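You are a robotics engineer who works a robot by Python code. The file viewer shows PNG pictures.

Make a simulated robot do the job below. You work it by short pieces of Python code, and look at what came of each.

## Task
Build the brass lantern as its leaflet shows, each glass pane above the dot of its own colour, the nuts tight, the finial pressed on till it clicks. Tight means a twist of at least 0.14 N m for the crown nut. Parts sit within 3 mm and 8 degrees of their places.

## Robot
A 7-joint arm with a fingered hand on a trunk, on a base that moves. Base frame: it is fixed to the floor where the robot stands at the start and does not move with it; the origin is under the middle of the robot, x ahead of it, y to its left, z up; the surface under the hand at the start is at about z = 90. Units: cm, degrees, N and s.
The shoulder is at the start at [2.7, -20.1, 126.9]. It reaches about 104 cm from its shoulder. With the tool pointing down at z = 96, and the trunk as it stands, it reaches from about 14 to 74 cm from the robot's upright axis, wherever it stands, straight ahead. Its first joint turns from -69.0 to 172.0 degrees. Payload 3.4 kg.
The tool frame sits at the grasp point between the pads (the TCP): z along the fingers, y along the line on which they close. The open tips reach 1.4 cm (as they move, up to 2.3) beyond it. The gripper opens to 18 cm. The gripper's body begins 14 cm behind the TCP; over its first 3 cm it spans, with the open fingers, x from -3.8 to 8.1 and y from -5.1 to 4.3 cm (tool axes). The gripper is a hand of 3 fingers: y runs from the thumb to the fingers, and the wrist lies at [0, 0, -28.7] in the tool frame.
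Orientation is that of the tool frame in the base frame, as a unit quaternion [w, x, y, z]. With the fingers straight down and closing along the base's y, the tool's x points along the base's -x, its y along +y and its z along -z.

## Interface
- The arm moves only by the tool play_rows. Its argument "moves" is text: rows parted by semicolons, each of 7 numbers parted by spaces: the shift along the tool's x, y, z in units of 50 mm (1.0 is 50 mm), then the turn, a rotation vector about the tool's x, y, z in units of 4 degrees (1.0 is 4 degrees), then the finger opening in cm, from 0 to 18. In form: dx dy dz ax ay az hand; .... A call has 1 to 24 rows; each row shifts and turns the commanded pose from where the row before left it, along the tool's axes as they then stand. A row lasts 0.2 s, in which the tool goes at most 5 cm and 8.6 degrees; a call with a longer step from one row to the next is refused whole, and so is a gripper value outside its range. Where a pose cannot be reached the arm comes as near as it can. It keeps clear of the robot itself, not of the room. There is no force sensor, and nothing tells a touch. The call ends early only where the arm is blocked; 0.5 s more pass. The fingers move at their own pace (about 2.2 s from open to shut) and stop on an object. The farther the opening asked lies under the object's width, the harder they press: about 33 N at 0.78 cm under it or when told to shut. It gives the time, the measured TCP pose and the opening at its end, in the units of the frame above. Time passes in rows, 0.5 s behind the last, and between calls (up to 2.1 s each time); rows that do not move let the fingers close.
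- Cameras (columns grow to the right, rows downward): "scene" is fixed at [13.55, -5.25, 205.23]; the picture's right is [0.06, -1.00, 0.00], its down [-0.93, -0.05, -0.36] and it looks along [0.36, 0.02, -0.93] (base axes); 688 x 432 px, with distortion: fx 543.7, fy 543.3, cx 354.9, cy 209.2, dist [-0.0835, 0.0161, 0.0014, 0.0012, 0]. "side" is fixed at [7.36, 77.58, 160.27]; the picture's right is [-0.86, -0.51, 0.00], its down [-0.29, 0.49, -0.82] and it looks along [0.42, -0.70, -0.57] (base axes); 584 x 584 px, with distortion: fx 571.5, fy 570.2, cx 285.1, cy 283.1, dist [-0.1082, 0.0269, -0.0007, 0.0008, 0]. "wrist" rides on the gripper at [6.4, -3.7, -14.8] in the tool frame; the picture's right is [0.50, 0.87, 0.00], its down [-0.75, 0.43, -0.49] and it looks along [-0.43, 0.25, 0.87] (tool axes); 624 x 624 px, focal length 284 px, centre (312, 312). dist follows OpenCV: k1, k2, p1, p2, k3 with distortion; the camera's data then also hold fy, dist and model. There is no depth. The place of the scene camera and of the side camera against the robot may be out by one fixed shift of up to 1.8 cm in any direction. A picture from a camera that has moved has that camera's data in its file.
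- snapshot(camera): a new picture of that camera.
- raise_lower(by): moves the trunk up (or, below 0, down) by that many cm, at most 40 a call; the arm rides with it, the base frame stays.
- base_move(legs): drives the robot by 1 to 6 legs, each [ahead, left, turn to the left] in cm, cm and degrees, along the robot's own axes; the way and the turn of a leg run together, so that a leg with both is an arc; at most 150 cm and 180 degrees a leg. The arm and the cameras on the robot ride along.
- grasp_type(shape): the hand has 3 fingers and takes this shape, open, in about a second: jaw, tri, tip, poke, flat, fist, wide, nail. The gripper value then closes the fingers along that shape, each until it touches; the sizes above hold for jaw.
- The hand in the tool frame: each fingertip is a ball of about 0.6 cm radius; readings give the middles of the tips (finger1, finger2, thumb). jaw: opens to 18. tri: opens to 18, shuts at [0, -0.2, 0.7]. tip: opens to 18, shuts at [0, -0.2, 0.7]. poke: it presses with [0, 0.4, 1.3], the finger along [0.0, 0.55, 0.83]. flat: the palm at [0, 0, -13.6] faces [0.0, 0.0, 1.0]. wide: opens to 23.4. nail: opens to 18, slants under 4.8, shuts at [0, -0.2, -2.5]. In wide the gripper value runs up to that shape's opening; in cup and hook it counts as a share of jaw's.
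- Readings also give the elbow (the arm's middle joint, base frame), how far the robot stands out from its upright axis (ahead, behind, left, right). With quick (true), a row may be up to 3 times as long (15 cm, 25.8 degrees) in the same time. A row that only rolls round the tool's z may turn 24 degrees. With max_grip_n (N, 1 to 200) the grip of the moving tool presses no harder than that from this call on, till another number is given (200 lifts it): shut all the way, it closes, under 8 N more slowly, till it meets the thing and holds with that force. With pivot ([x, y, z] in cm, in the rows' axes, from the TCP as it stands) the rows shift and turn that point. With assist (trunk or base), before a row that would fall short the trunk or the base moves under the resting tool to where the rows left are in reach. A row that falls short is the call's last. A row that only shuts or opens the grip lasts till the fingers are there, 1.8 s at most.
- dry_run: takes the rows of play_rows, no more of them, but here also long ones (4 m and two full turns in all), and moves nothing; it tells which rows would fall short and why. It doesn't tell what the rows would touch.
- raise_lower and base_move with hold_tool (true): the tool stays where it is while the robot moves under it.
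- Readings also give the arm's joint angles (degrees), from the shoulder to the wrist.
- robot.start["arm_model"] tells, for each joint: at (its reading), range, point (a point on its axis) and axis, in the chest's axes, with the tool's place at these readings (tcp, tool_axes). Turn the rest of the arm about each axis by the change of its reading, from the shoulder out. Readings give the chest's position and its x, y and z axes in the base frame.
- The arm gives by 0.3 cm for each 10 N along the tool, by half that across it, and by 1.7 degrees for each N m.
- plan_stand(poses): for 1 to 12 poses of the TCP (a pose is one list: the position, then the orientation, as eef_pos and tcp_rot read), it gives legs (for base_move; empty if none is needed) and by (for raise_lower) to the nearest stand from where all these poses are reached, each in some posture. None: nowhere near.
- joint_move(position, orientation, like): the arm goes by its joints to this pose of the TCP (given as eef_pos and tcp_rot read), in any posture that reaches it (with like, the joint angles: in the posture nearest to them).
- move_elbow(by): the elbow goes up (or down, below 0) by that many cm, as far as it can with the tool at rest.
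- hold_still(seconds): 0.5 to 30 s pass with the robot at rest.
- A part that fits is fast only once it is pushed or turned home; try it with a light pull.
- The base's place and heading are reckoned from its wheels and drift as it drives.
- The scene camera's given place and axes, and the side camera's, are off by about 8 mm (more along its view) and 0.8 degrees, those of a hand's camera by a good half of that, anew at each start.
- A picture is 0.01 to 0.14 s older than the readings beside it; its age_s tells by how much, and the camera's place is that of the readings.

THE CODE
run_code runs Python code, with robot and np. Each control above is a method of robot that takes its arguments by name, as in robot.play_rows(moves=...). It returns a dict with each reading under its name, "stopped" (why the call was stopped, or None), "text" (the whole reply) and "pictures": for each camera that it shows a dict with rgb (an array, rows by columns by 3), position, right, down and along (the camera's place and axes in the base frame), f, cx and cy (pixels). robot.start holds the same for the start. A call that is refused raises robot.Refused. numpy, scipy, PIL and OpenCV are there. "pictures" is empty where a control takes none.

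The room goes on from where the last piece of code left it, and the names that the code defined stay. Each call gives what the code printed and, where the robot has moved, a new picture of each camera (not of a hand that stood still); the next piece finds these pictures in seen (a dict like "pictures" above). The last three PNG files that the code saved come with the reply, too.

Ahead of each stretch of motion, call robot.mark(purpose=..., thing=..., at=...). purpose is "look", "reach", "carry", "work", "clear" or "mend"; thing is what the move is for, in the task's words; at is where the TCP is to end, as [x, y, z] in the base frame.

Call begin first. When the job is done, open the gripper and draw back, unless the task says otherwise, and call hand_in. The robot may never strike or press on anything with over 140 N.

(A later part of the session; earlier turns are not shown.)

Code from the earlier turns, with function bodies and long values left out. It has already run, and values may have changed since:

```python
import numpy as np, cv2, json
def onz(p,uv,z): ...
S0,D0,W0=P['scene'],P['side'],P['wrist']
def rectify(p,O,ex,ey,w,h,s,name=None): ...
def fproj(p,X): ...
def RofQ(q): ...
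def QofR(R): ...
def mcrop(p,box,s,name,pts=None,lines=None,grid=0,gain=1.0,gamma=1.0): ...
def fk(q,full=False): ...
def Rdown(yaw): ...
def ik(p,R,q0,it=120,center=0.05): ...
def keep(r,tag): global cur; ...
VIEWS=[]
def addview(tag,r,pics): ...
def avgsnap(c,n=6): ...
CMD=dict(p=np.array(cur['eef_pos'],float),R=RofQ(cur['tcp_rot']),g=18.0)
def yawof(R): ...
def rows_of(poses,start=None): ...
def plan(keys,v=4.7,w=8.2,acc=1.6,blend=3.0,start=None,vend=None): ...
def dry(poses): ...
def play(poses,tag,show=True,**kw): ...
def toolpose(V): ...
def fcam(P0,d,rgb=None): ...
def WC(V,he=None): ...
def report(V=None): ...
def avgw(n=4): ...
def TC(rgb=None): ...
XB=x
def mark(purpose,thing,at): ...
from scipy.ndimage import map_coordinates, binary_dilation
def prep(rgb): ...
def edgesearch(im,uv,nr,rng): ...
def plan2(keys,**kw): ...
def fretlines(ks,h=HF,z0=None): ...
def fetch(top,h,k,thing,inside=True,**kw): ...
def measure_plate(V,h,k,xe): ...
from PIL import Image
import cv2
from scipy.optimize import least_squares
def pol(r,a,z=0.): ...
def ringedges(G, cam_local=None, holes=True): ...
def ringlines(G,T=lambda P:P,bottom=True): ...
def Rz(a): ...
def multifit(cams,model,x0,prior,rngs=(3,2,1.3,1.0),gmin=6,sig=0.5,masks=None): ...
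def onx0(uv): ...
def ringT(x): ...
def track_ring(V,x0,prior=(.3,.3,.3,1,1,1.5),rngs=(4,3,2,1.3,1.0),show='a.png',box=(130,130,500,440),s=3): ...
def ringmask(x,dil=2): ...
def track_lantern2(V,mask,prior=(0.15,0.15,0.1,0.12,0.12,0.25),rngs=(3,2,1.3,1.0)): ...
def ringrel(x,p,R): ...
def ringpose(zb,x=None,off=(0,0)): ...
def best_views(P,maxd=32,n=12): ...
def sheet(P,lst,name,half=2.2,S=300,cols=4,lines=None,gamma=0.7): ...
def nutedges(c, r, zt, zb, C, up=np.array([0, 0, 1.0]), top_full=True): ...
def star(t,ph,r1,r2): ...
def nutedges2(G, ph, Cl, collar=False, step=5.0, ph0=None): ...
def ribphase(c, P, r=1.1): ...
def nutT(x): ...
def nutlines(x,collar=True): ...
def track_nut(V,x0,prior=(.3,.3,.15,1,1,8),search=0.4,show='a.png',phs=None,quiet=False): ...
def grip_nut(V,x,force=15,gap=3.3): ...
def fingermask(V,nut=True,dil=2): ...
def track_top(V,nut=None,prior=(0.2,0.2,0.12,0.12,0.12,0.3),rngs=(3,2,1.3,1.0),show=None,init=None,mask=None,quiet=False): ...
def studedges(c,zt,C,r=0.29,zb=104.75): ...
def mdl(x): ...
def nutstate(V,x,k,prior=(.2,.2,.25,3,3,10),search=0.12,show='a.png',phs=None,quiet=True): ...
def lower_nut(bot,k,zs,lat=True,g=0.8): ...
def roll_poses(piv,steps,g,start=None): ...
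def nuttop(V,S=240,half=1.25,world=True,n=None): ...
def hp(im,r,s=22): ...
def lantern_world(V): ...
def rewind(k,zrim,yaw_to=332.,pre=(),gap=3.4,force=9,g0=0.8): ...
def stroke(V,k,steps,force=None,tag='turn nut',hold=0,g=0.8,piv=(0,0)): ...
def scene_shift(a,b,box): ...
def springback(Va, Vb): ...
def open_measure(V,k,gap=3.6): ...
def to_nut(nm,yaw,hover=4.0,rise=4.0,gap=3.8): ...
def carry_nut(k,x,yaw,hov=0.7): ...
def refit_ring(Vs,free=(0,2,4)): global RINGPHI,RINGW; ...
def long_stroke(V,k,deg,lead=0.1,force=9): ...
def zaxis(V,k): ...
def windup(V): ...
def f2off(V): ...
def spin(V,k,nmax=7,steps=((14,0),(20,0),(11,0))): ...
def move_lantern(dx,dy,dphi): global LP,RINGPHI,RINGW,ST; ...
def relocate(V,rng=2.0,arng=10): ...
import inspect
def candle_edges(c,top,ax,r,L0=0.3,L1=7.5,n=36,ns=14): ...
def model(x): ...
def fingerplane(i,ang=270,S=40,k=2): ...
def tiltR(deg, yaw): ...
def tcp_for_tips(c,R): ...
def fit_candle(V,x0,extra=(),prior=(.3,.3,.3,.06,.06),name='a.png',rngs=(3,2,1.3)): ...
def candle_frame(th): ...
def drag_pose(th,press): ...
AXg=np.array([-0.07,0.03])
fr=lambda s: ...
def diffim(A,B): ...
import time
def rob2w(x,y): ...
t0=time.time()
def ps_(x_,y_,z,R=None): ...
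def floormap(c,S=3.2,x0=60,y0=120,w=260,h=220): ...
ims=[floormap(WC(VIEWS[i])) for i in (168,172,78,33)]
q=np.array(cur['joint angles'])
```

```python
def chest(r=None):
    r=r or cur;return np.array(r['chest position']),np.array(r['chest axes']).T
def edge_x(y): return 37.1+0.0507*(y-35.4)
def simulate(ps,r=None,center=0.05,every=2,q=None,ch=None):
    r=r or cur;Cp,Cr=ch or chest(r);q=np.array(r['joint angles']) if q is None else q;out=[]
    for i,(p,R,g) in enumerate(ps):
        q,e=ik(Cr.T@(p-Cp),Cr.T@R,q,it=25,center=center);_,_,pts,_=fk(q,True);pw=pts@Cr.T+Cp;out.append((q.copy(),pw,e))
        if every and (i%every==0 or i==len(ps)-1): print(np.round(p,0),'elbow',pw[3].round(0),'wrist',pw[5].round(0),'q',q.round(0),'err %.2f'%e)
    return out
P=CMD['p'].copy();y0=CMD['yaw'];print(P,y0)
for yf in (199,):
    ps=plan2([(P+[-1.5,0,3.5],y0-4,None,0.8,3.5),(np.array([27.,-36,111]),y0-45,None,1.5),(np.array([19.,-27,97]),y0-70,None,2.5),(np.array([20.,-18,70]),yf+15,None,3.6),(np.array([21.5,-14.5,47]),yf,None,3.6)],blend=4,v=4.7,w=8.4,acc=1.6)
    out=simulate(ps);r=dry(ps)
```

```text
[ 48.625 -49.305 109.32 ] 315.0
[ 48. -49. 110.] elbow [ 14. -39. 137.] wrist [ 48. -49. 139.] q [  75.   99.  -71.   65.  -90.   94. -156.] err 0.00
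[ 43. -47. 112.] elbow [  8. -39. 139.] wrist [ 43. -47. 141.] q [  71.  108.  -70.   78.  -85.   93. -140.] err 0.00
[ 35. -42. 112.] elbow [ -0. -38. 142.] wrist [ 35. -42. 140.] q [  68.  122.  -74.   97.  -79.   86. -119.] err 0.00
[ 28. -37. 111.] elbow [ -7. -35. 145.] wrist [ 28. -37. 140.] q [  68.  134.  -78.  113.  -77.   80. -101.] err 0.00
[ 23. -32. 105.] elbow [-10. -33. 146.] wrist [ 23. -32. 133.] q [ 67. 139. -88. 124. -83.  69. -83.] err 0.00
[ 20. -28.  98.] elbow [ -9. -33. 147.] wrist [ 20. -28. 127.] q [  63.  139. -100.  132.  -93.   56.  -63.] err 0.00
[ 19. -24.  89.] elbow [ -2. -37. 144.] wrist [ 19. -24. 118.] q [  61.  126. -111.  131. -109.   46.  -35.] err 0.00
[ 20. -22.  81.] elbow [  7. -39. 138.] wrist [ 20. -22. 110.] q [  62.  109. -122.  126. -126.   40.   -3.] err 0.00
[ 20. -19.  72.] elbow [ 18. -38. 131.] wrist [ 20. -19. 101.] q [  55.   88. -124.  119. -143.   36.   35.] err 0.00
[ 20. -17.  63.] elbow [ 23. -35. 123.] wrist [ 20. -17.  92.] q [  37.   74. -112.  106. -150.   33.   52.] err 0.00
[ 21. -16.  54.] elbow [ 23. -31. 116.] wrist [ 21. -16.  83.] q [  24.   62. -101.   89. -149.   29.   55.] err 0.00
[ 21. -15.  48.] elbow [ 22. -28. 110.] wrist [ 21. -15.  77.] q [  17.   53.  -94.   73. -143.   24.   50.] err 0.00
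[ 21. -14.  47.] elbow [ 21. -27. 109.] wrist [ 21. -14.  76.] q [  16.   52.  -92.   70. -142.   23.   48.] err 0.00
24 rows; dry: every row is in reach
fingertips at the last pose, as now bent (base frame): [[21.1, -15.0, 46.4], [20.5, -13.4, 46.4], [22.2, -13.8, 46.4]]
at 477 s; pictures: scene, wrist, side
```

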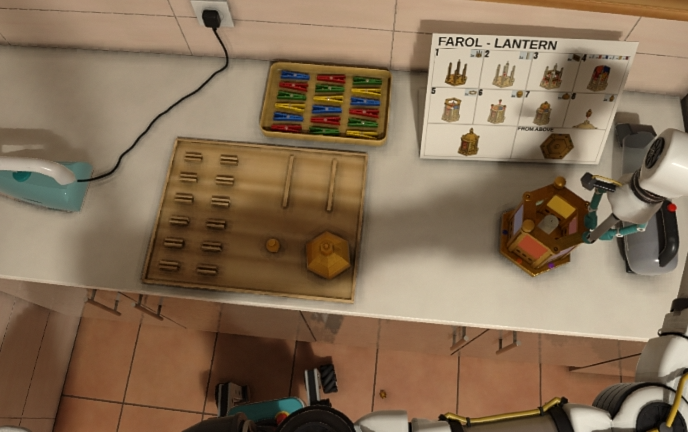

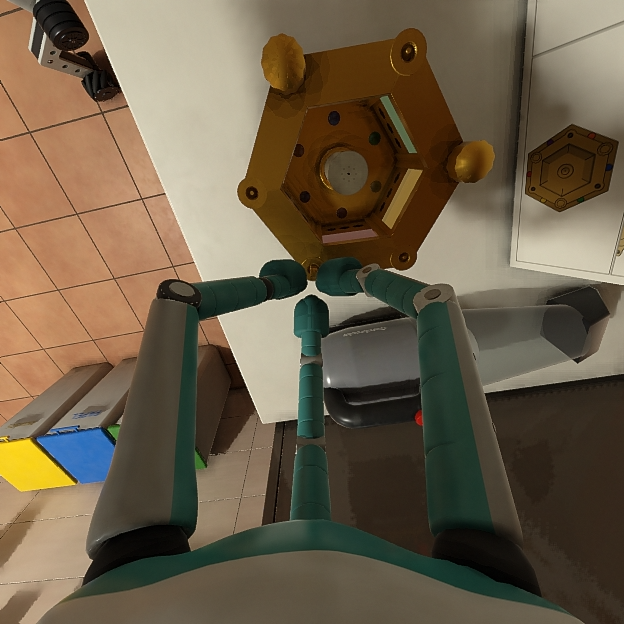

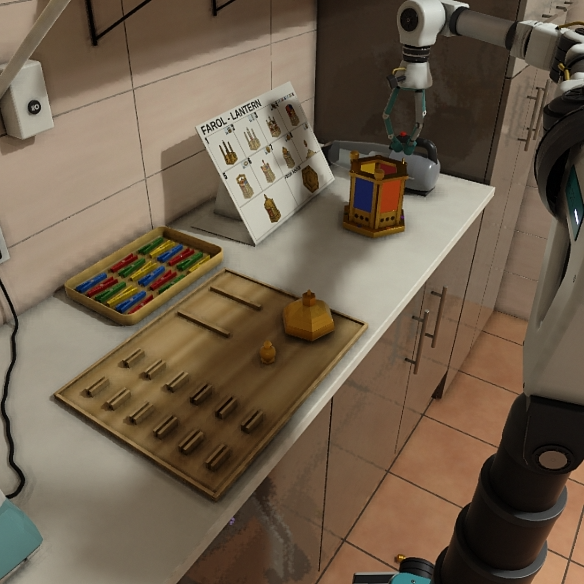

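```python
def resync(r,tag,g=None):
    """after a base or trunk move: the commanded pose is the one the rows start from"""
    keep(r,tag);print(r['text'])
    Rm=RofQ(r['tcp_rot']);y=CMD['yaw'];y=y+(yawof(Rm)-y+180)%360-180
    CMD.update(p=np.array(r['eef_pos']),R=Rm,yaw=y)
mark('mend','nut',[22,-14.1,1.5])
print(RofQ(cur['tcp_rot']).round(3),CMD['R'].round(3))
before=dict(CMD);rb=cur
r=robot.base_move(legs=[[-15,0,0]]);resync(r,'base back')
```

```text
[[ 0.711  0.703 -0.005]
 [ 0.703 -0.711  0.002]
 [-0.002 -0.005 -1.   ]] [[ 0.707  0.707 -0.   ]
 [ 0.707 -0.707  0.   ]
 [-0.    -0.    -1.   ]]
time: 479.0
eef_pos: [33.36, -51.85, 109.42]
tcp_rot: [-0.001, 0.925, 0.38, -0.001]
finger_gap: 0.71
shape: jaw
fingertips: [[0.79, 0.43, 0.71], [-0.92, 0.44, 0.73], [-0.02, -0.98, 0.71]]
joint angles: [76.1, 99.7, -73.4, 67.0, -89.2, 93.2, -155.4]
elbow: [-1.24, -41.67, 136.64]
trunk travel left (down, up): [-45.4, 8.8]
robot x, y, heading: [-12.57, 15.78, 11.6]
stands out: [37.2, 27.6, 24.8, 86.1]
chest position: [-11.73, 15.03, 134.81]
chest axes: [[0.9795, 0.2016, -0.0045], [-0.2016, 0.9794, 0.0073], [0.0059, -0.0063, 1.0]]
at 479 s; pictures: scene, wrist, side
```

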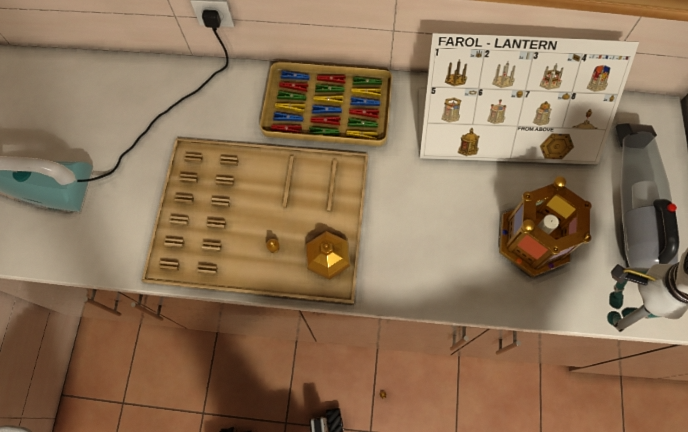

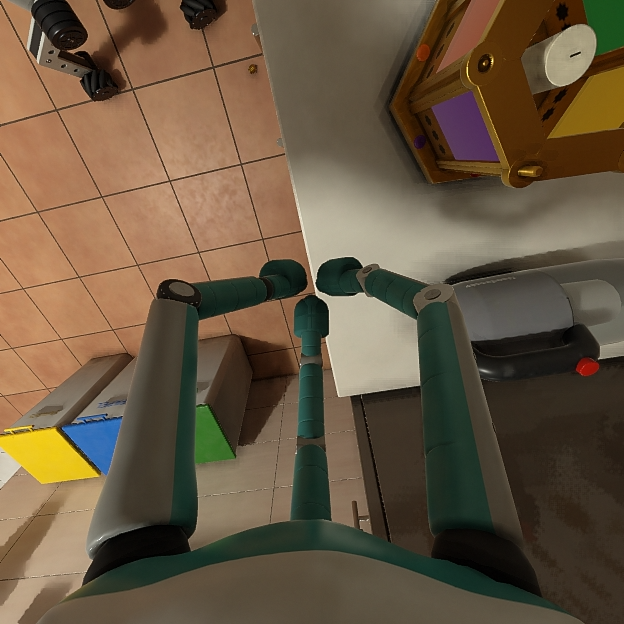

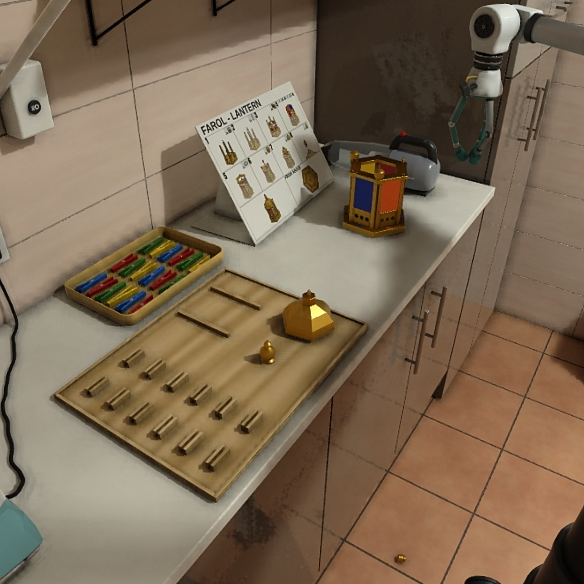

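```python
Sc=fcam(S0,XB[6:12],avgsnap('scene',10)['rgb']);Sd=fcam(D0,XB[12:18],avgsnap('side',10)['rgb'])
a=mcrop(Sc,(367,379,397,409),20,None,grid=10,gamma=0.7);b=mcrop(Sd,(385,543,415,573),20,None,grid=10,gamma=0.7)
Image.fromarray(np.hstack([a,b])).save('a.png')
P=CMD['p'].copy();y0=CMD['yaw'];yf=199.
ps=plan2([(np.array([20.,-40,106]),y0-25,None,1.5),(np.array([15.,-28,90]),y0-55,None,2.5),(np.array([16.,-19,68]),yf+22,None,3.8),(np.array([20.5,-14.5,47]),yf,None,3.8)],blend=5,v=4.7,w=8.4,acc=1.6)
out=simulate(ps);r=dry(ps)
assert 'every row is in reach' in r['text']
V=play(ps,'toward floor');print(cur['text'])
```

```text
scene diff 0.8552321095320127
side diff 0.8239350722462
[ 32. -51. 109.] elbow [ -2. -42. 137.] wrist [ 33. -51. 138.] q [  74.  101.  -73.   68.  -88.   92. -153.] err 0.00
[ 27. -47. 108.] elbow [ -8. -42. 139.] wrist [ 27. -47. 137.] q [  70.  110.  -76.   85.  -83.   86. -136.] err 0.00
[ 21. -41. 106.] elbow [-14. -41. 142.] wrist [ 21. -41. 135.] q [  67.  121.  -80.  104.  -81.   77. -116.] err 0.00
[ 18. -35.  99.] elbow [-14. -41. 143.] wrist [ 18. -35. 128.] q [ 63. 121. -87. 114. -86.  65. -93.] err 0.00
[ 16. -30.  92.] elbow [-11. -41. 142.] wrist [ 16. -30. 121.] q [ 58. 116. -94. 120. -95.  54. -67.] err 0.00
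[ 15. -26.  84.] elbow [ -4. -42. 138.] wrist [ 15. -26. 113.] q [  52.  104.  -99.  119. -107.   46.  -37.] err 0.00
[ 16. -22.  76.] elbow [  3. -41. 132.] wrist [ 16. -22. 105.] q [  46.   90. -101.  113. -118.   41.   -8.] err 0.00
[ 16. -19.  67.] elbow [  8. -38. 125.] wrist [ 16. -19.  96.] q [  39.   77.  -98.  103. -126.   38.   16.] err 0.00
[ 18. -17.  59.] elbow [ 10. -34. 118.] wrist [ 18. -17.  87.] q [  32.   64.  -95.   86. -125.   34.   23.] err 0.00
[ 20. -15.  50.] elbow [ 11. -29. 111.] wrist [ 20. -15.  79.] q [  27.   51.  -92.   66. -118.   29.   21.] err 0.00
[ 21. -14.  47.] elbow [ 11. -26. 108.] wrist [ 21. -14.  76.] q [  24.   46.  -90.   56. -112.   26.   16.] err 0.00
21 rows; dry: every row is in reach
fingertips at the last pose, as now bent (base frame): [[20.3, -15.6, 46.2], [19.8, -14.0, 46.2], [21.5, -14.4, 46.2]]
toward floor t 483.7 pos [20.73, -14.63, 46.78] err [ 0.23 -0.13 -0.22] rot err [-0.16 -0.03 -0.04] gap 3.6 j [36.9, 43.1, -115.7, 55.6, -101.9, 17.9, 24.6] chest [-11.56, 15.24, 134.8]
time: 483.7
eef_pos: [20.73, -14.63, 46.78]
tcp_rot: [0.001, 0.814, -0.581, 0.001]
finger_gap: 3.6
shape: jaw
fingertips: [[2.21, 1.21, 0.86], [-2.19, 1.26, 0.84], [0.02, -2.5, 0.72]]
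joint angles: [36.9, 43.1, -115.7, 55.6, -101.9, 17.9, 24.6]
elbow: [15.44, -23.39, 109.67]
joints allow a turn about the tool's z of: [160.0, -190.0]
trunk travel left (down, up): [-45.4, 8.8]
robot x, y, heading: [-12.55, 15.77, 11.6]
stands out: [35.4, 27.6, 24.8, 52.8]
chest position: [-11.56, 15.24, 134.8]
chest axes: [[0.9794, 0.2019, -0.006], [-0.2019, 0.9794, 0.0052], [0.0069, -0.0039, 1.0]]
at 484 s; pictures: scene, wrist, side, a.png
```

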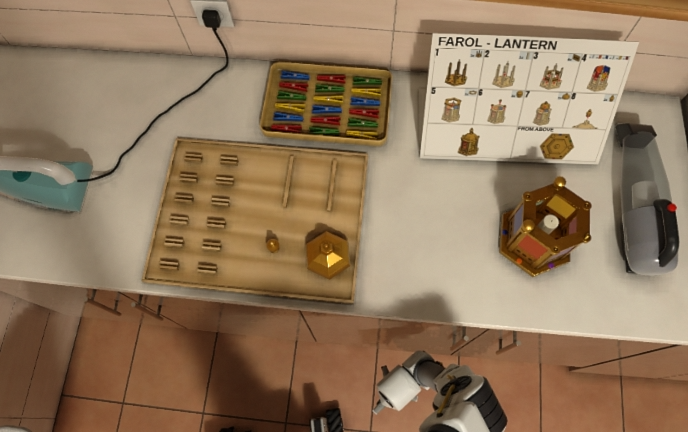

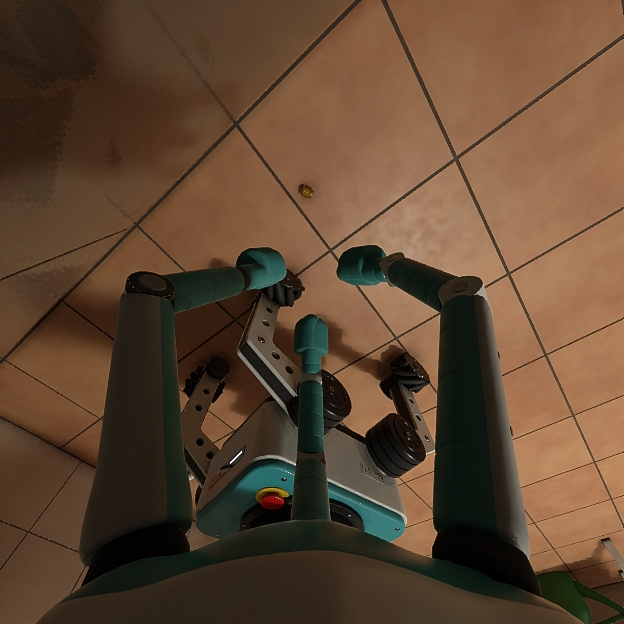

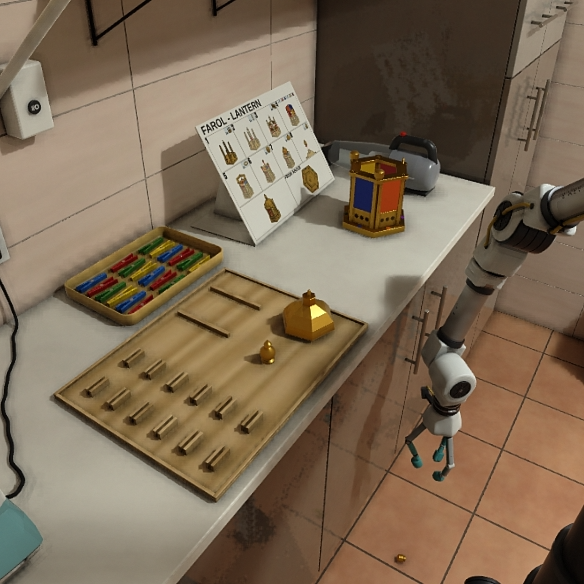

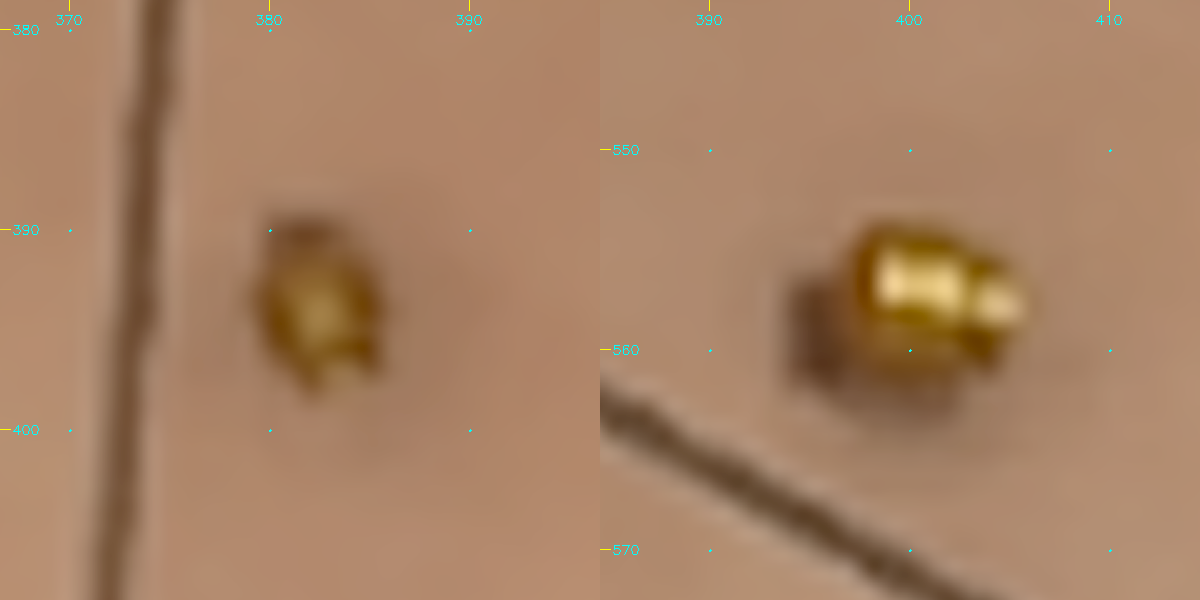

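```python
r=robot.raise_lower(by=-28);resync(r,'trunk down')
```

```text
time: 488.0
eef_pos: [20.56, -14.54, 19.05]
tcp_rot: [-0.001, 0.814, -0.581, 0.0]
finger_gap: 3.6
shape: jaw
fingertips: [[2.21, 1.21, 0.86], [-2.19, 1.26, 0.84], [0.02, -2.5, 0.72]]
joint angles: [26.0, 50.4, -77.9, 65.9, -128.3, 27.9, 26.1]
elbow: [12.48, -27.78, 80.5]
trunk travel left (down, up): [-17.4, 36.8]
robot x, y, heading: [-12.55, 15.78, 11.6]
stands out: [35.5, 27.6, 24.8, 55.6]
chest position: [-4.96, 16.88, 106.79]
chest axes: [[0.9521, 0.1975, -0.2334], [-0.2019, 0.9794, 0.0053], [0.2296, 0.0421, 0.9724]]
at 488 s; pictures: scene, wrist, side
```

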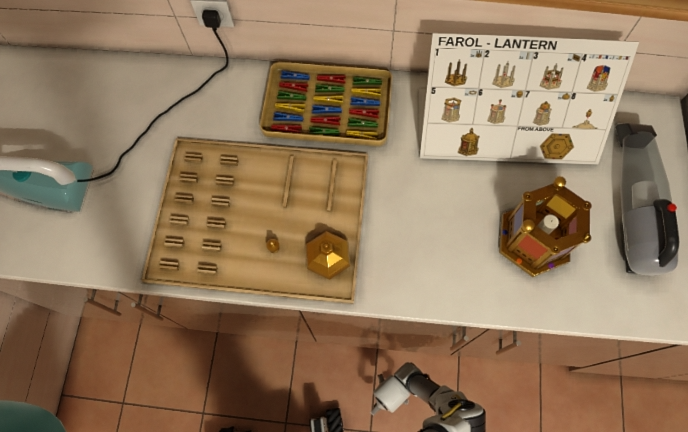

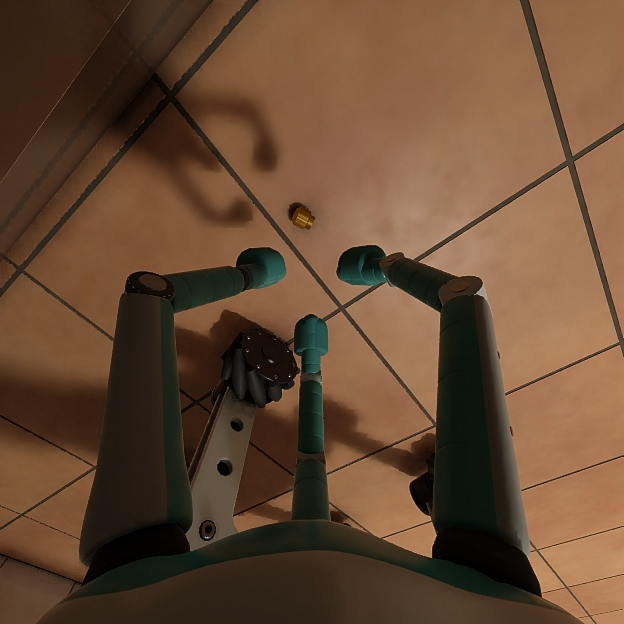

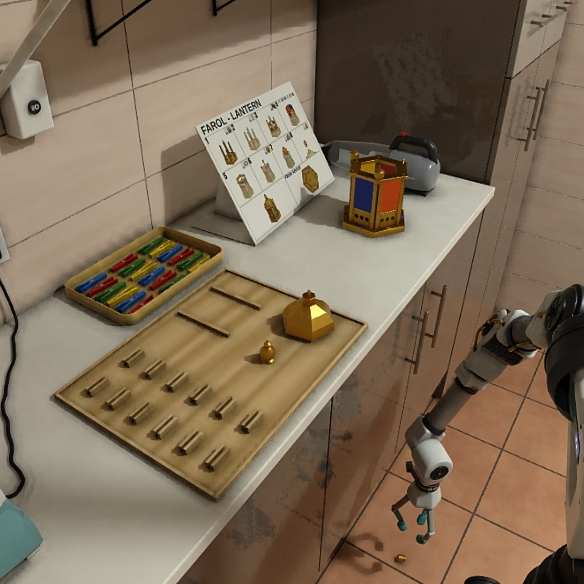

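```python
r=robot.raise_lower(by=-12);resync(r,'trunk down')
V=addview('over floor',r,robot.snapshot(camera='wrist')['pictures']);V['cmd']=dict(CMD);V['wrist']['rgb']=avgw(8);report(V)
c=WC(V);uv=fproj(c,np.array([[22,-14.1,1.1]]))[0];print(uv)
mcrop(c,(uv[0]-35,uv[1]-35,uv[0]+35,uv[1]+35),14,'a.png',grid=10,gamma=0.7)
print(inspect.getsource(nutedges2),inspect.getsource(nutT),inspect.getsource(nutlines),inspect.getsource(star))
```

```text
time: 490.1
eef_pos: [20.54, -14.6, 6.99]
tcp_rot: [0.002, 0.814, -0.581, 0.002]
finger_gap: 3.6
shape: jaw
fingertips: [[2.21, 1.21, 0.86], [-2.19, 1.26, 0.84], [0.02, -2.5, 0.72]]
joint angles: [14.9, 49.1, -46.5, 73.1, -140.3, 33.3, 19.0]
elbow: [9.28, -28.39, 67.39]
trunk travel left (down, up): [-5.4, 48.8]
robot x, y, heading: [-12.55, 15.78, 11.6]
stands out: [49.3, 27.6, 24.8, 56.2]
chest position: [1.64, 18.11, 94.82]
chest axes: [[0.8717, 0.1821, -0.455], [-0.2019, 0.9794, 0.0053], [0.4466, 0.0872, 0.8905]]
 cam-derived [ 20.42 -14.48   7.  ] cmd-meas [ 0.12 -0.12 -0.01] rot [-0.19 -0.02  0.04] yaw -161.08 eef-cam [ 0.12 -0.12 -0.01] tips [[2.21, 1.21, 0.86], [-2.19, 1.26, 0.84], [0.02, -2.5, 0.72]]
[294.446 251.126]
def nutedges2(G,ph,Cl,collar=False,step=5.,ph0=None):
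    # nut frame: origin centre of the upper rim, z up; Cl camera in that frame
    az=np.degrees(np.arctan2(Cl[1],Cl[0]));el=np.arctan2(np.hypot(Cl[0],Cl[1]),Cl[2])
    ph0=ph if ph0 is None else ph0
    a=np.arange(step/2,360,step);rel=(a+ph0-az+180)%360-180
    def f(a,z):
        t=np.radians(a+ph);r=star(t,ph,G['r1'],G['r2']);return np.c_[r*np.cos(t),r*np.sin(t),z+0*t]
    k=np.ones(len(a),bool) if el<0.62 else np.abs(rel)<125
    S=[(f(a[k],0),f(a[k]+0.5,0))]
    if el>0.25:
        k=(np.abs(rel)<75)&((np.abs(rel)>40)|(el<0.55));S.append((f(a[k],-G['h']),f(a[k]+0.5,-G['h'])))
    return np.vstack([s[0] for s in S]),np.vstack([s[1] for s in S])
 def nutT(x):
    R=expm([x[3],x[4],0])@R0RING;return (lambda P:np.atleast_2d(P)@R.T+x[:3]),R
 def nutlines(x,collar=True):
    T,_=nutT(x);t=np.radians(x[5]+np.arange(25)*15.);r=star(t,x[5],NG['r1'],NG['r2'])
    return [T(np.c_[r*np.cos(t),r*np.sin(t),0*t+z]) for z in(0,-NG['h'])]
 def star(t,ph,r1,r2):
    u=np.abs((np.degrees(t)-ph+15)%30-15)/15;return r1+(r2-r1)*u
at 490 s; pictures: scene, wrist, side, a.png
```

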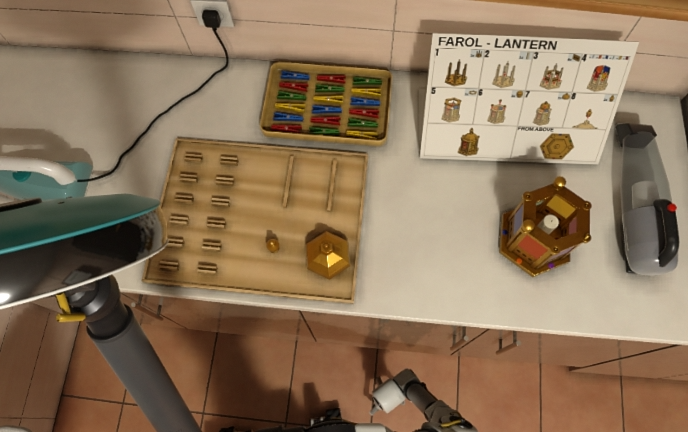

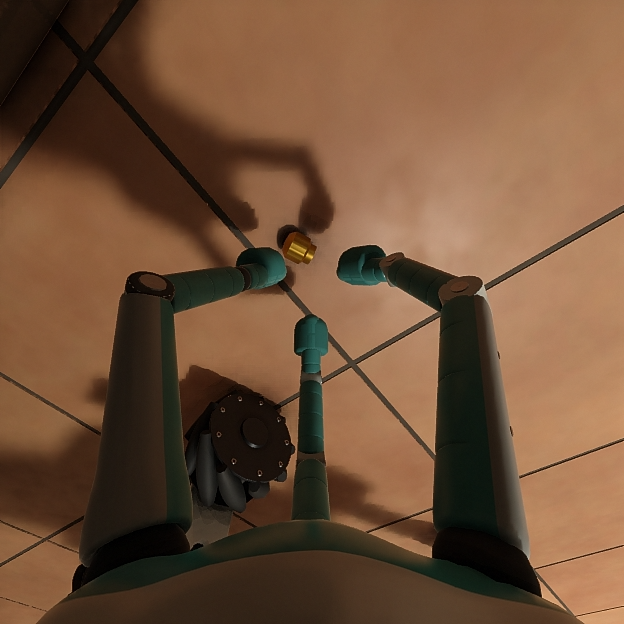

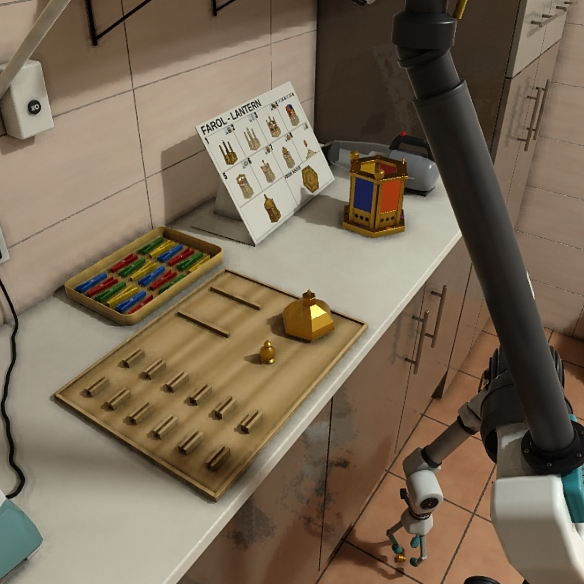

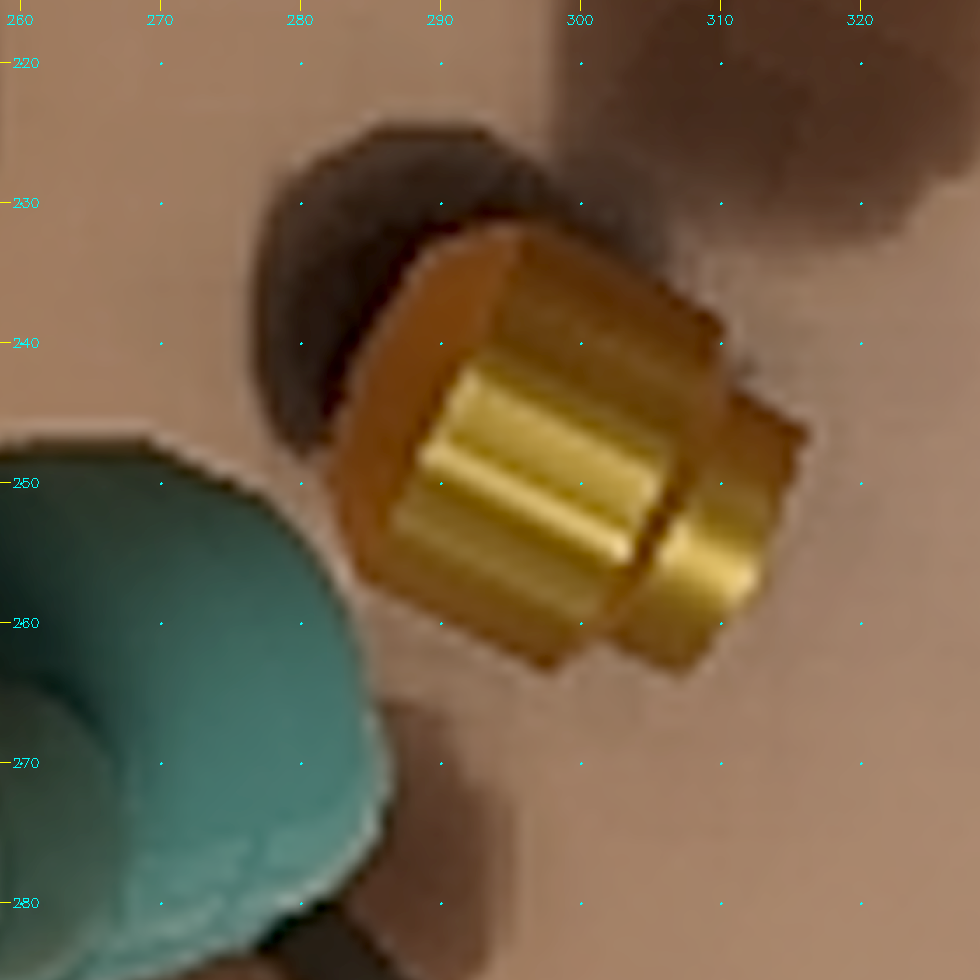

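```python
# nut as a body of revolution: s along the axis (0 = middle of the knurl, + toward the cap)
ND=np.array([1.11,1.3,0.8,0.7,0.5])   # knurl radius, knurl length, neck radius, neck length, cap height
def nut_profile(D):
    rk,h,rn,ln,hc=D;Rs=(rk*rk+hc*hc)/(2*hc);a=np.arcsin(min(1,rk/Rs))*np.linspace(1,0,7)[1:]
    head=[(rk,-h/2),(rk,h/2)]+[(Rs*np.sin(t),h/2+hc-Rs*(1-np.cos(t))) for t in a]
    return [np.array(head),np.array([(rn,-h/2),(rn,-h/2-ln)])]
def rev_pts(prof,n=48):
    t=np.arange(n)*2*np.pi/n
    return [np.stack([np.outer(pr[:,0],np.cos(t)),np.outer(pr[:,0],np.sin(t)),np.outer(pr[:,1],np.ones(n))],-1).reshape(-1,3) for pr in prof]
def axframe(a):
    a=a/np.linalg.norm(a);u=np.cross(a,[0.3,0.5,0.81]);u/=np.linalg.norm(u);return np.c_[u,np.cross(a,u),a]
def sil_samples(c,parts,step=1.2):
    hulls=[];out=[];off=0
    for X in parts:
        uv=fproj(c,X).astype(np.float32);h=cv2.convexHull(uv,returnPoints=False)[:,0];hulls.append((uv,h,off));off+=len(X)
    for i,(uv,h,off) in enumerate(hulls):
        a=uv[h];b=np.roll(a,-1,0);L=np.linalg.norm(b-a,axis=1);cs_=np.r_[0,np.cumsum(L)];s=np.arange(step/2,cs_[-1],step);j=np.clip(np.searchsorted(cs_,s)-1,0,len(L)-1);w=(s-cs_[j])/np.maximum(L[j],1e-9)
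        q=a[j]+(b[j]-a[j])*w[:,None]
        for qq,jj,ww in zip(q,j,w):
            if any(cv2.pointPolygonTest(u2[h2],(float(qq[0]),float(qq[1])),True)>-1.2 for k2,(u2,h2,_) in enumerate(hulls) if k2!=i): continue
            out.append((off+h[jj],off+h[(jj+1)%len(h)],ww))
    o=np.array(out);return o[:,0].astype(int),o[:,1].astype(int),o[:,2][:,None]
def silfit(cams,partsf,x0,prior,masks=None,rngs=(3,2,1.5,1.2,1.0),gmin=5,quiet=False):
    x=np.array(x0,float);x0=x.copy();pr=[prep(c['rgb']) for c in cams]
    for rng in rngs:
        parts=partsf(x);X=np.vstack(parts);Ds=[]
        for k,(c,(im,teal)) in enumerate(zip(cams,pr)):
            i0,i1,w=sil_samples(c,parts);uv=fproj(c,X[i0]*(1-w)+X[i1]*w);t=fproj(c,X[i1])-fproj(c,X[i0]);t/=np.linalg.norm(t,axis=1)[:,None]+1e-9;nr=np.c_[-t[:,1],t[:,0]]
            d,g=edgesearch(im,uv,nr,rng);ij=np.clip(uv.round().astype(int),0,[im.shape[1]-1,im.shape[0]-1])
            ok=(g>gmin)&~binary_dilation(teal,iterations=2)[ij[:,1],ij[:,0]]
            if masks and masks[k] is not None: ok&=~masks[k](uv)
            Ds.append((c,i0[ok],i1[ok],w[ok],(uv+d[:,None]*nr)[ok],nr[ok],np.clip(g/25,0.3,1)[ok],len(ok)))
        def errs(x):
            X=np.vstack(partsf(x));return [((fproj(c,X[i0]*(1-w)+X[i1]*w)-tg)*nr).sum(1) for c,i0,i1,w,tg,nr,ww,_ in Ds]
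        def res(x):
            return np.r_[np.concatenate([np.sign(e)*np.sqrt(np.log1p((e/0.4)**2))*D[6] for e,D in zip(errs(x),Ds)]),(x-x0)/prior]
        s=least_squares(res,x,max_nfev=25);x=s.x
    sd=np.sqrt(np.diag(np.linalg.inv(s.jac.T@s.jac)))
    if not quiet: print('fit',x.round(3),'+-',sd.round(3),[(len(e),D[7],round(float(np.median(np.abs(e))),2)) for e,D in zip(errs(x),Ds) if len(e)])
    return x
def silshow(c,parts,name,half=32,s=12,gamma=0.7):
    X=np.vstack(parts);i0,i1,w=sil_samples(c,parts);Q=X[i0]*(1-w)+X[i1]*w;m=fproj(c,Q).mean(0)
    return mcrop(c,(m[0]-half,m[1]-half,m[0]+half,m[1]+half),s,name,pts=Q,gamma=gamma)
def nut_parts(pos,az,el,D=None):
    a=np.array([np.cos(np.radians(el))*np.cos(np.radians(az)),np.cos(np.radians(el))*np.sin(np.radians(az)),np.sin(np.radians(el))])
    F=axframe(a);return [P@F.T+pos for P in rev_pts(nut_profile(ND if D is None else D))]
c=WC(V);p0=onz(c,(297.5,248),1.1);print(p0)
f=lambda x:nut_parts(x[:3],x[3],x[4],x[5:])
xf=silfit([c],f,np.r_[p0,19,0,ND],np.array([.5,.5,.3,10,0.5,0.01,.15,.15,.15,.2]))
silshow(c,f(xf),'a.png');
```

```text
[ 22.029 -14.449   1.1  ]
fit [ 22.065 -14.408   0.958  21.283   0.105   1.107   1.213   0.797   0.685
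   0.516] +- [0.037 0.044 0.187 0.512 0.492 0.009 0.034 0.012 0.018 0.032] [(86, 86, 0.08)]
at 490 s; pictures: a.png
```

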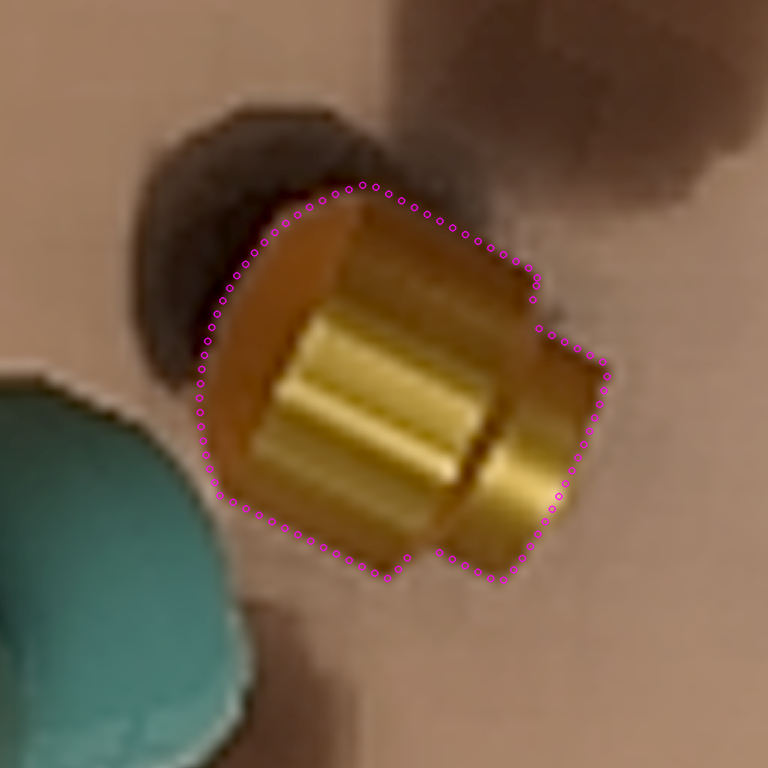

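```python
ND=np.array([1.107,1.21,0.80,0.69,0.52])
p,R=toolpose(V);az=xf[3];ad=np.array([np.cos(np.radians(az)),np.sin(np.radians(az)),0])
yaw=az+180;Rg=Rdown(yaw)
dR=CMD['R']@R.T
want=xf[:3]-ad*0.1-Rg@np.r_[AXg,0]+[0,0,0.5]      # nut axis at tool z 0.5
tgt=want+(CMD['p']-p)
ps=plan([(tgt+[0,0,3.0],dR@Rg,3.8,2.2),(tgt,dR@Rg,3.8,1.0)],blend=1.0,acc=1.0);print([q[0].round(2).tolist() for q in ps])
r=dry(ps);assert 'every row is in reach' in r['text']
V=play(ps,'at nut on floor');V['wrist']['rgb']=avgw(8);report(V)
def tool_nut(V,x0,prior=(.3,.3,.25,8,8),name='a.png',quiet=False):
    """nut pose in the tool frame: middle of the knurl, azimuth and elevation of the cap's direction"""
    c=TC(V['wrist']['rgb']);f=lambda x:nut_parts(x[:3],x[3],x[4])
    x=silfit([c],f,x0,np.array(prior),masks=[fingermask(V,None,dil=1)],quiet=quiet)
    if name: Image.fromarray(np.hstack([silshow(c,f(x),None,half=40,s=9),mcrop(c,tuple(np.r_[fproj(c,x[None,:3])[0]-40,fproj(c,x[None,:3])[0]+40]),9,None,gamma=0.7)[:720,:720]])).save(name)
    return x
xt=tool_nut(V,np.r_[AXg+[0,-0.1],0.5,-90,0])
```

```text
[[21.01, -14.61, 6.24], [21.83, -14.62, 4.94], [22.13, -14.62, 3.97], [22.15, -14.62, 3.05], [22.15, -14.62, 2.13], [22.15, -14.62, 1.45]]
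6 rows; dry: every row is in reach
fingertips at the last pose, as now bent (base frame): [[21.8, -17.2, 0.6], [20.2, -13.1, 0.6], [24.5, -13.8, 0.6]]
at nut on floor t 491.7 pos [22.13, -14.66, 1.53] err [-0.018 -0.039  0.078] rot err [0.25 0.12 0.28] gap 3.66 j [21.7, 41.2, -50.9, 54.3, -129.6, 26.3, 2.4] chest [1.6, 18.15, 94.83]
 cam-derived [ 22.08 -14.67   1.47] cmd-meas [ 0.07  0.05 -0.02] rot [-0.19 -0.05 -0.28] yaw -158.39 eef-cam [0.05 0.01 0.06] tips [[2.21, 1.2, 0.67], [-2.2, 1.23, 0.68], [0.02, -2.5, 0.72]]
fit [ -0.076  -0.097   0.384 -89.53   -1.242] +- [0.019 0.012 0.048 0.642 1.363] [(106, 106, 0.21)]
at 492 s; pictures: scene, wrist, side, a.png
```

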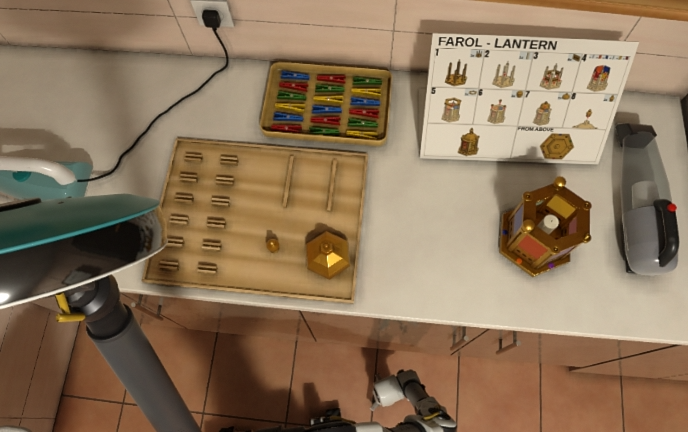

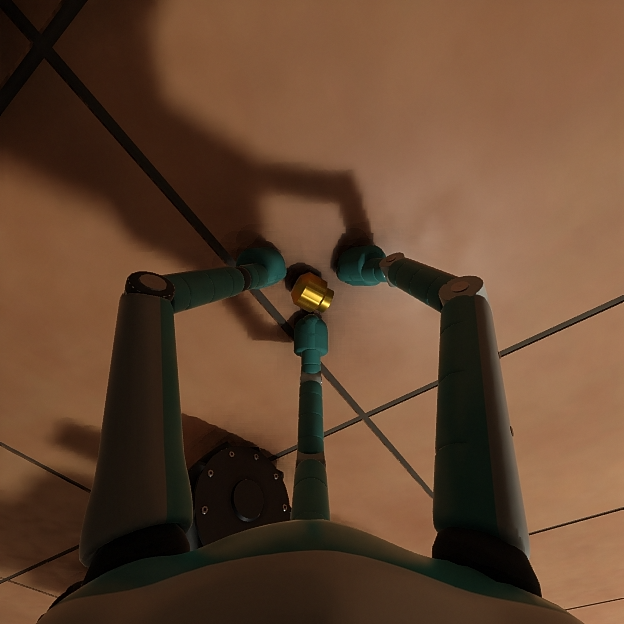

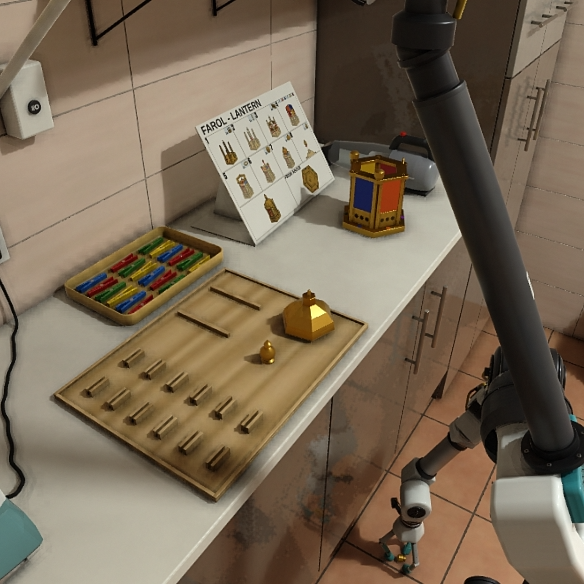

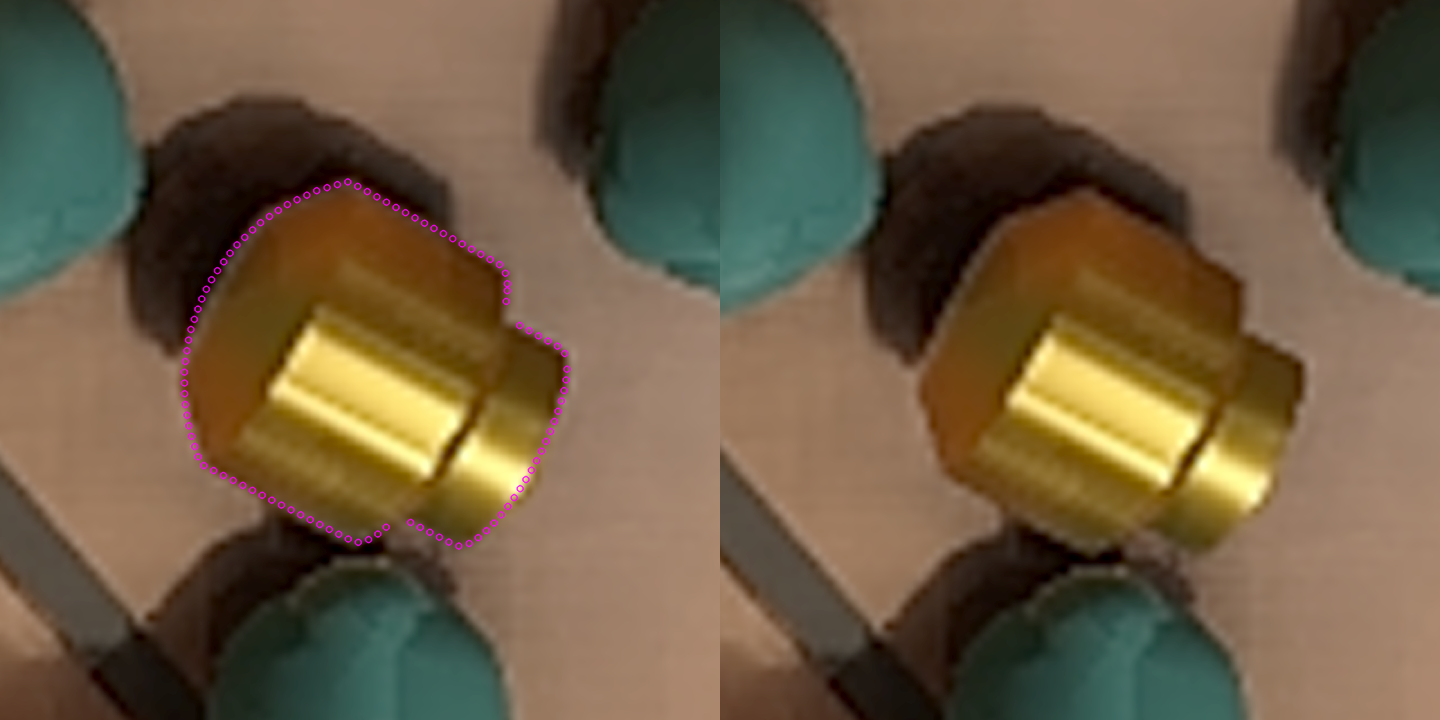

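```python
V=play([(CMD['p'],CMD['R'],0.8)]*2,'grip nut on floor',max_grip_n=5);V['wrist']['rgb']=avgw(8);report(V);print(np.linalg.norm(V['tips'][:,:2],axis=1))
xt=tool_nut(V,xt)
```

```text
grip nut on floor t 492.8 pos [22.26, -14.89, 1.42] err [ 0.112 -0.269 -0.032] rot err [-0.26  0.19  0.27] gap 2.15 j [21.7, 41.3, -50.8, 54.4, -130.3, 26.5, 3.0] chest [1.6, 18.16, 94.82]
 cam-derived [ 21.98 -14.98   1.54] cmd-meas [ 0.17  0.36 -0.08] rot [ 0.17 -0.18 -0.25] yaw -158.42 eef-cam [ 0.28  0.09 -0.12] tips [[1.68, 0.88, 0.75], [-1.46, 0.91, 0.71], [-0.05, -1.57, 0.59]]
[1.897 1.72  1.571]
fit [  0.059   0.027   0.368 -77.21   -3.094] +- [0.023 0.016 0.057 0.805 2.399] [(74, 106, 0.17)]
at 493 s; pictures: scene, wrist, side, a.png
```

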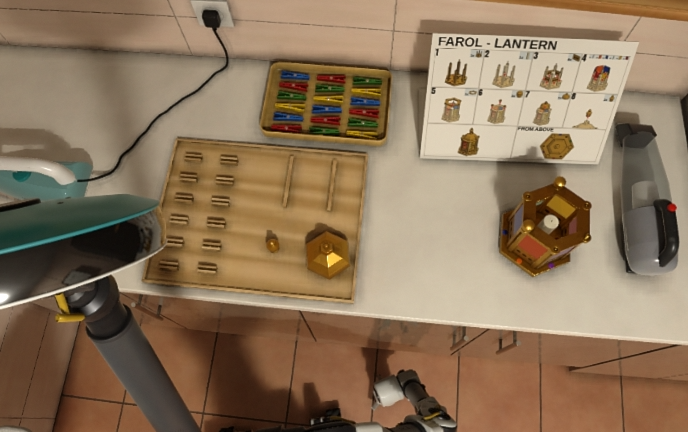

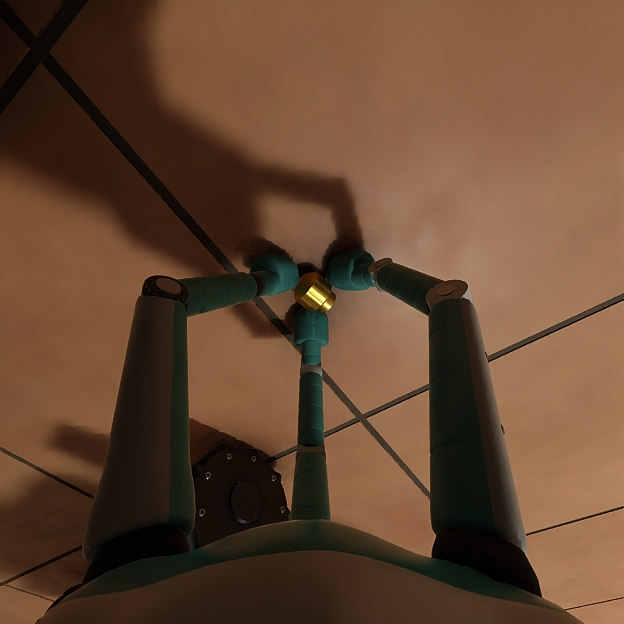

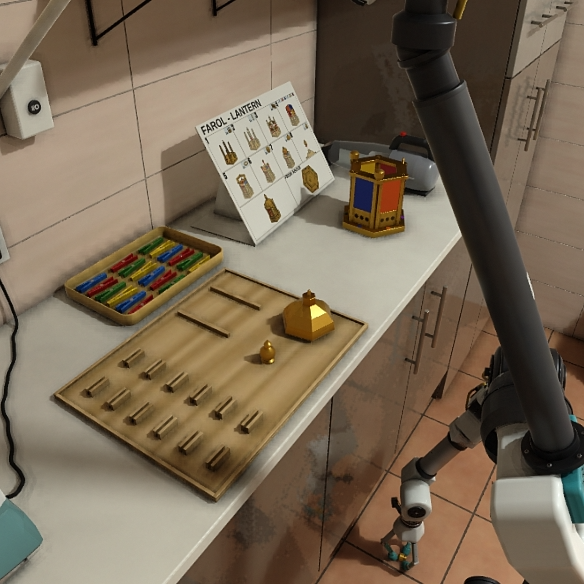

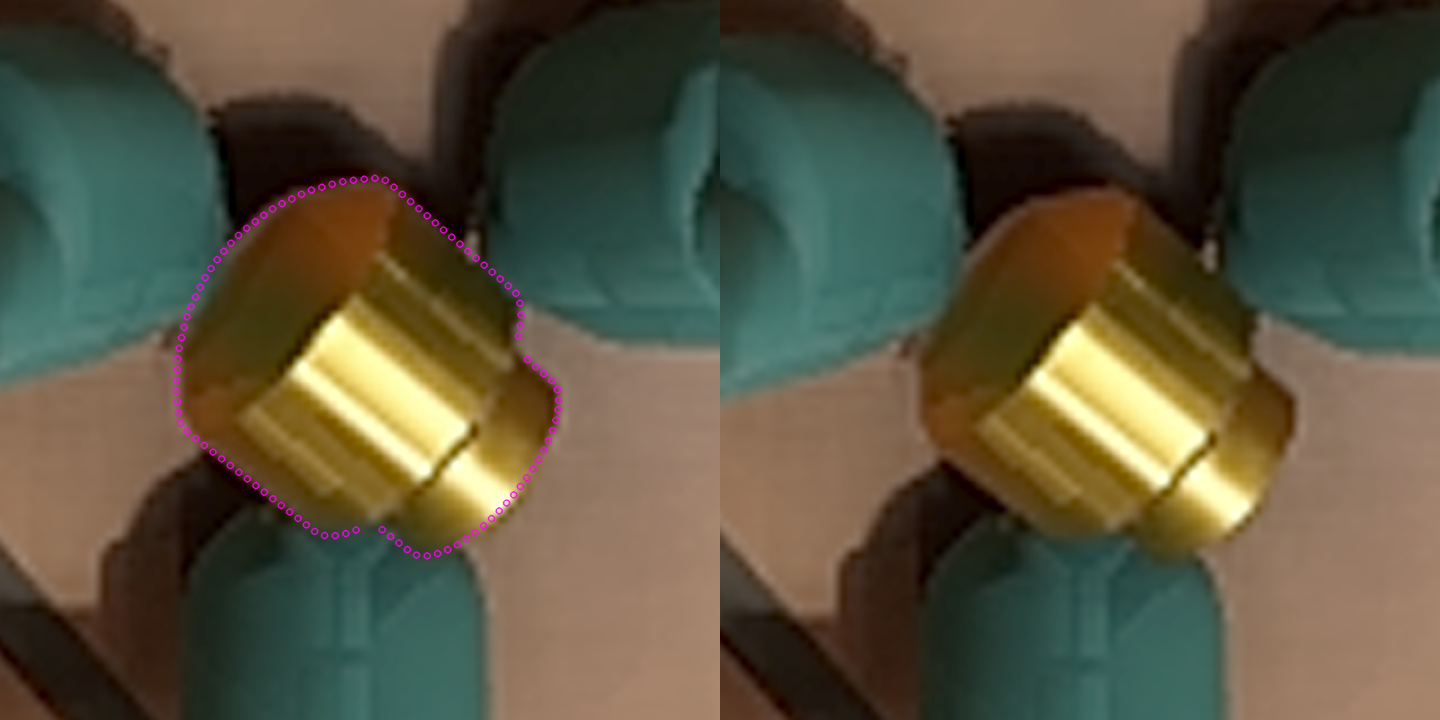

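```python
mark('mend','nut',[50,-20,91.5])
P=CMD['p'].copy();Rc=CMD['R']
V=play([(P+[0,0,z],Rc,0.8) for z in (0.4,1.2,2.4,3.5,4.0)],'lift nut');V['wrist']['rgb']=avgw(8);report(V);print(np.linalg.norm(V['tips'][:,:2],axis=1))
xt=tool_nut(V,xt,prior=(.3,.3,.3,15,15))
```

```text
lift nut t 495.0 pos [22.01, -14.69, 5.45] err [-0.138 -0.069 -0.003] rot err [0.16 0.18 0.18] gap 1.97 j [18.4, 47.1, -48.6, 67.1, -135.7, 31.5, 11.3] chest [1.62, 18.13, 94.82]
 cam-derived [ 22.03 -14.74   5.47] cmd-meas [ 0.12  0.12 -0.01] rot [-0.15 -0.21 -0.15] yaw -158.52 eef-cam [-0.02  0.05 -0.02] tips [[1.42, 0.88, 0.72], [-1.4, 0.85, 0.67], [0.05, -1.47, 0.68]]
[1.671 1.638 1.471]
fit [ -0.053   0.067   0.485 -75.071  -1.794] +- [0.027 0.018 0.068 0.78  2.61 ] [(63, 104, 0.08)]
at 495 s; pictures: scene, wrist, side, a.png
```

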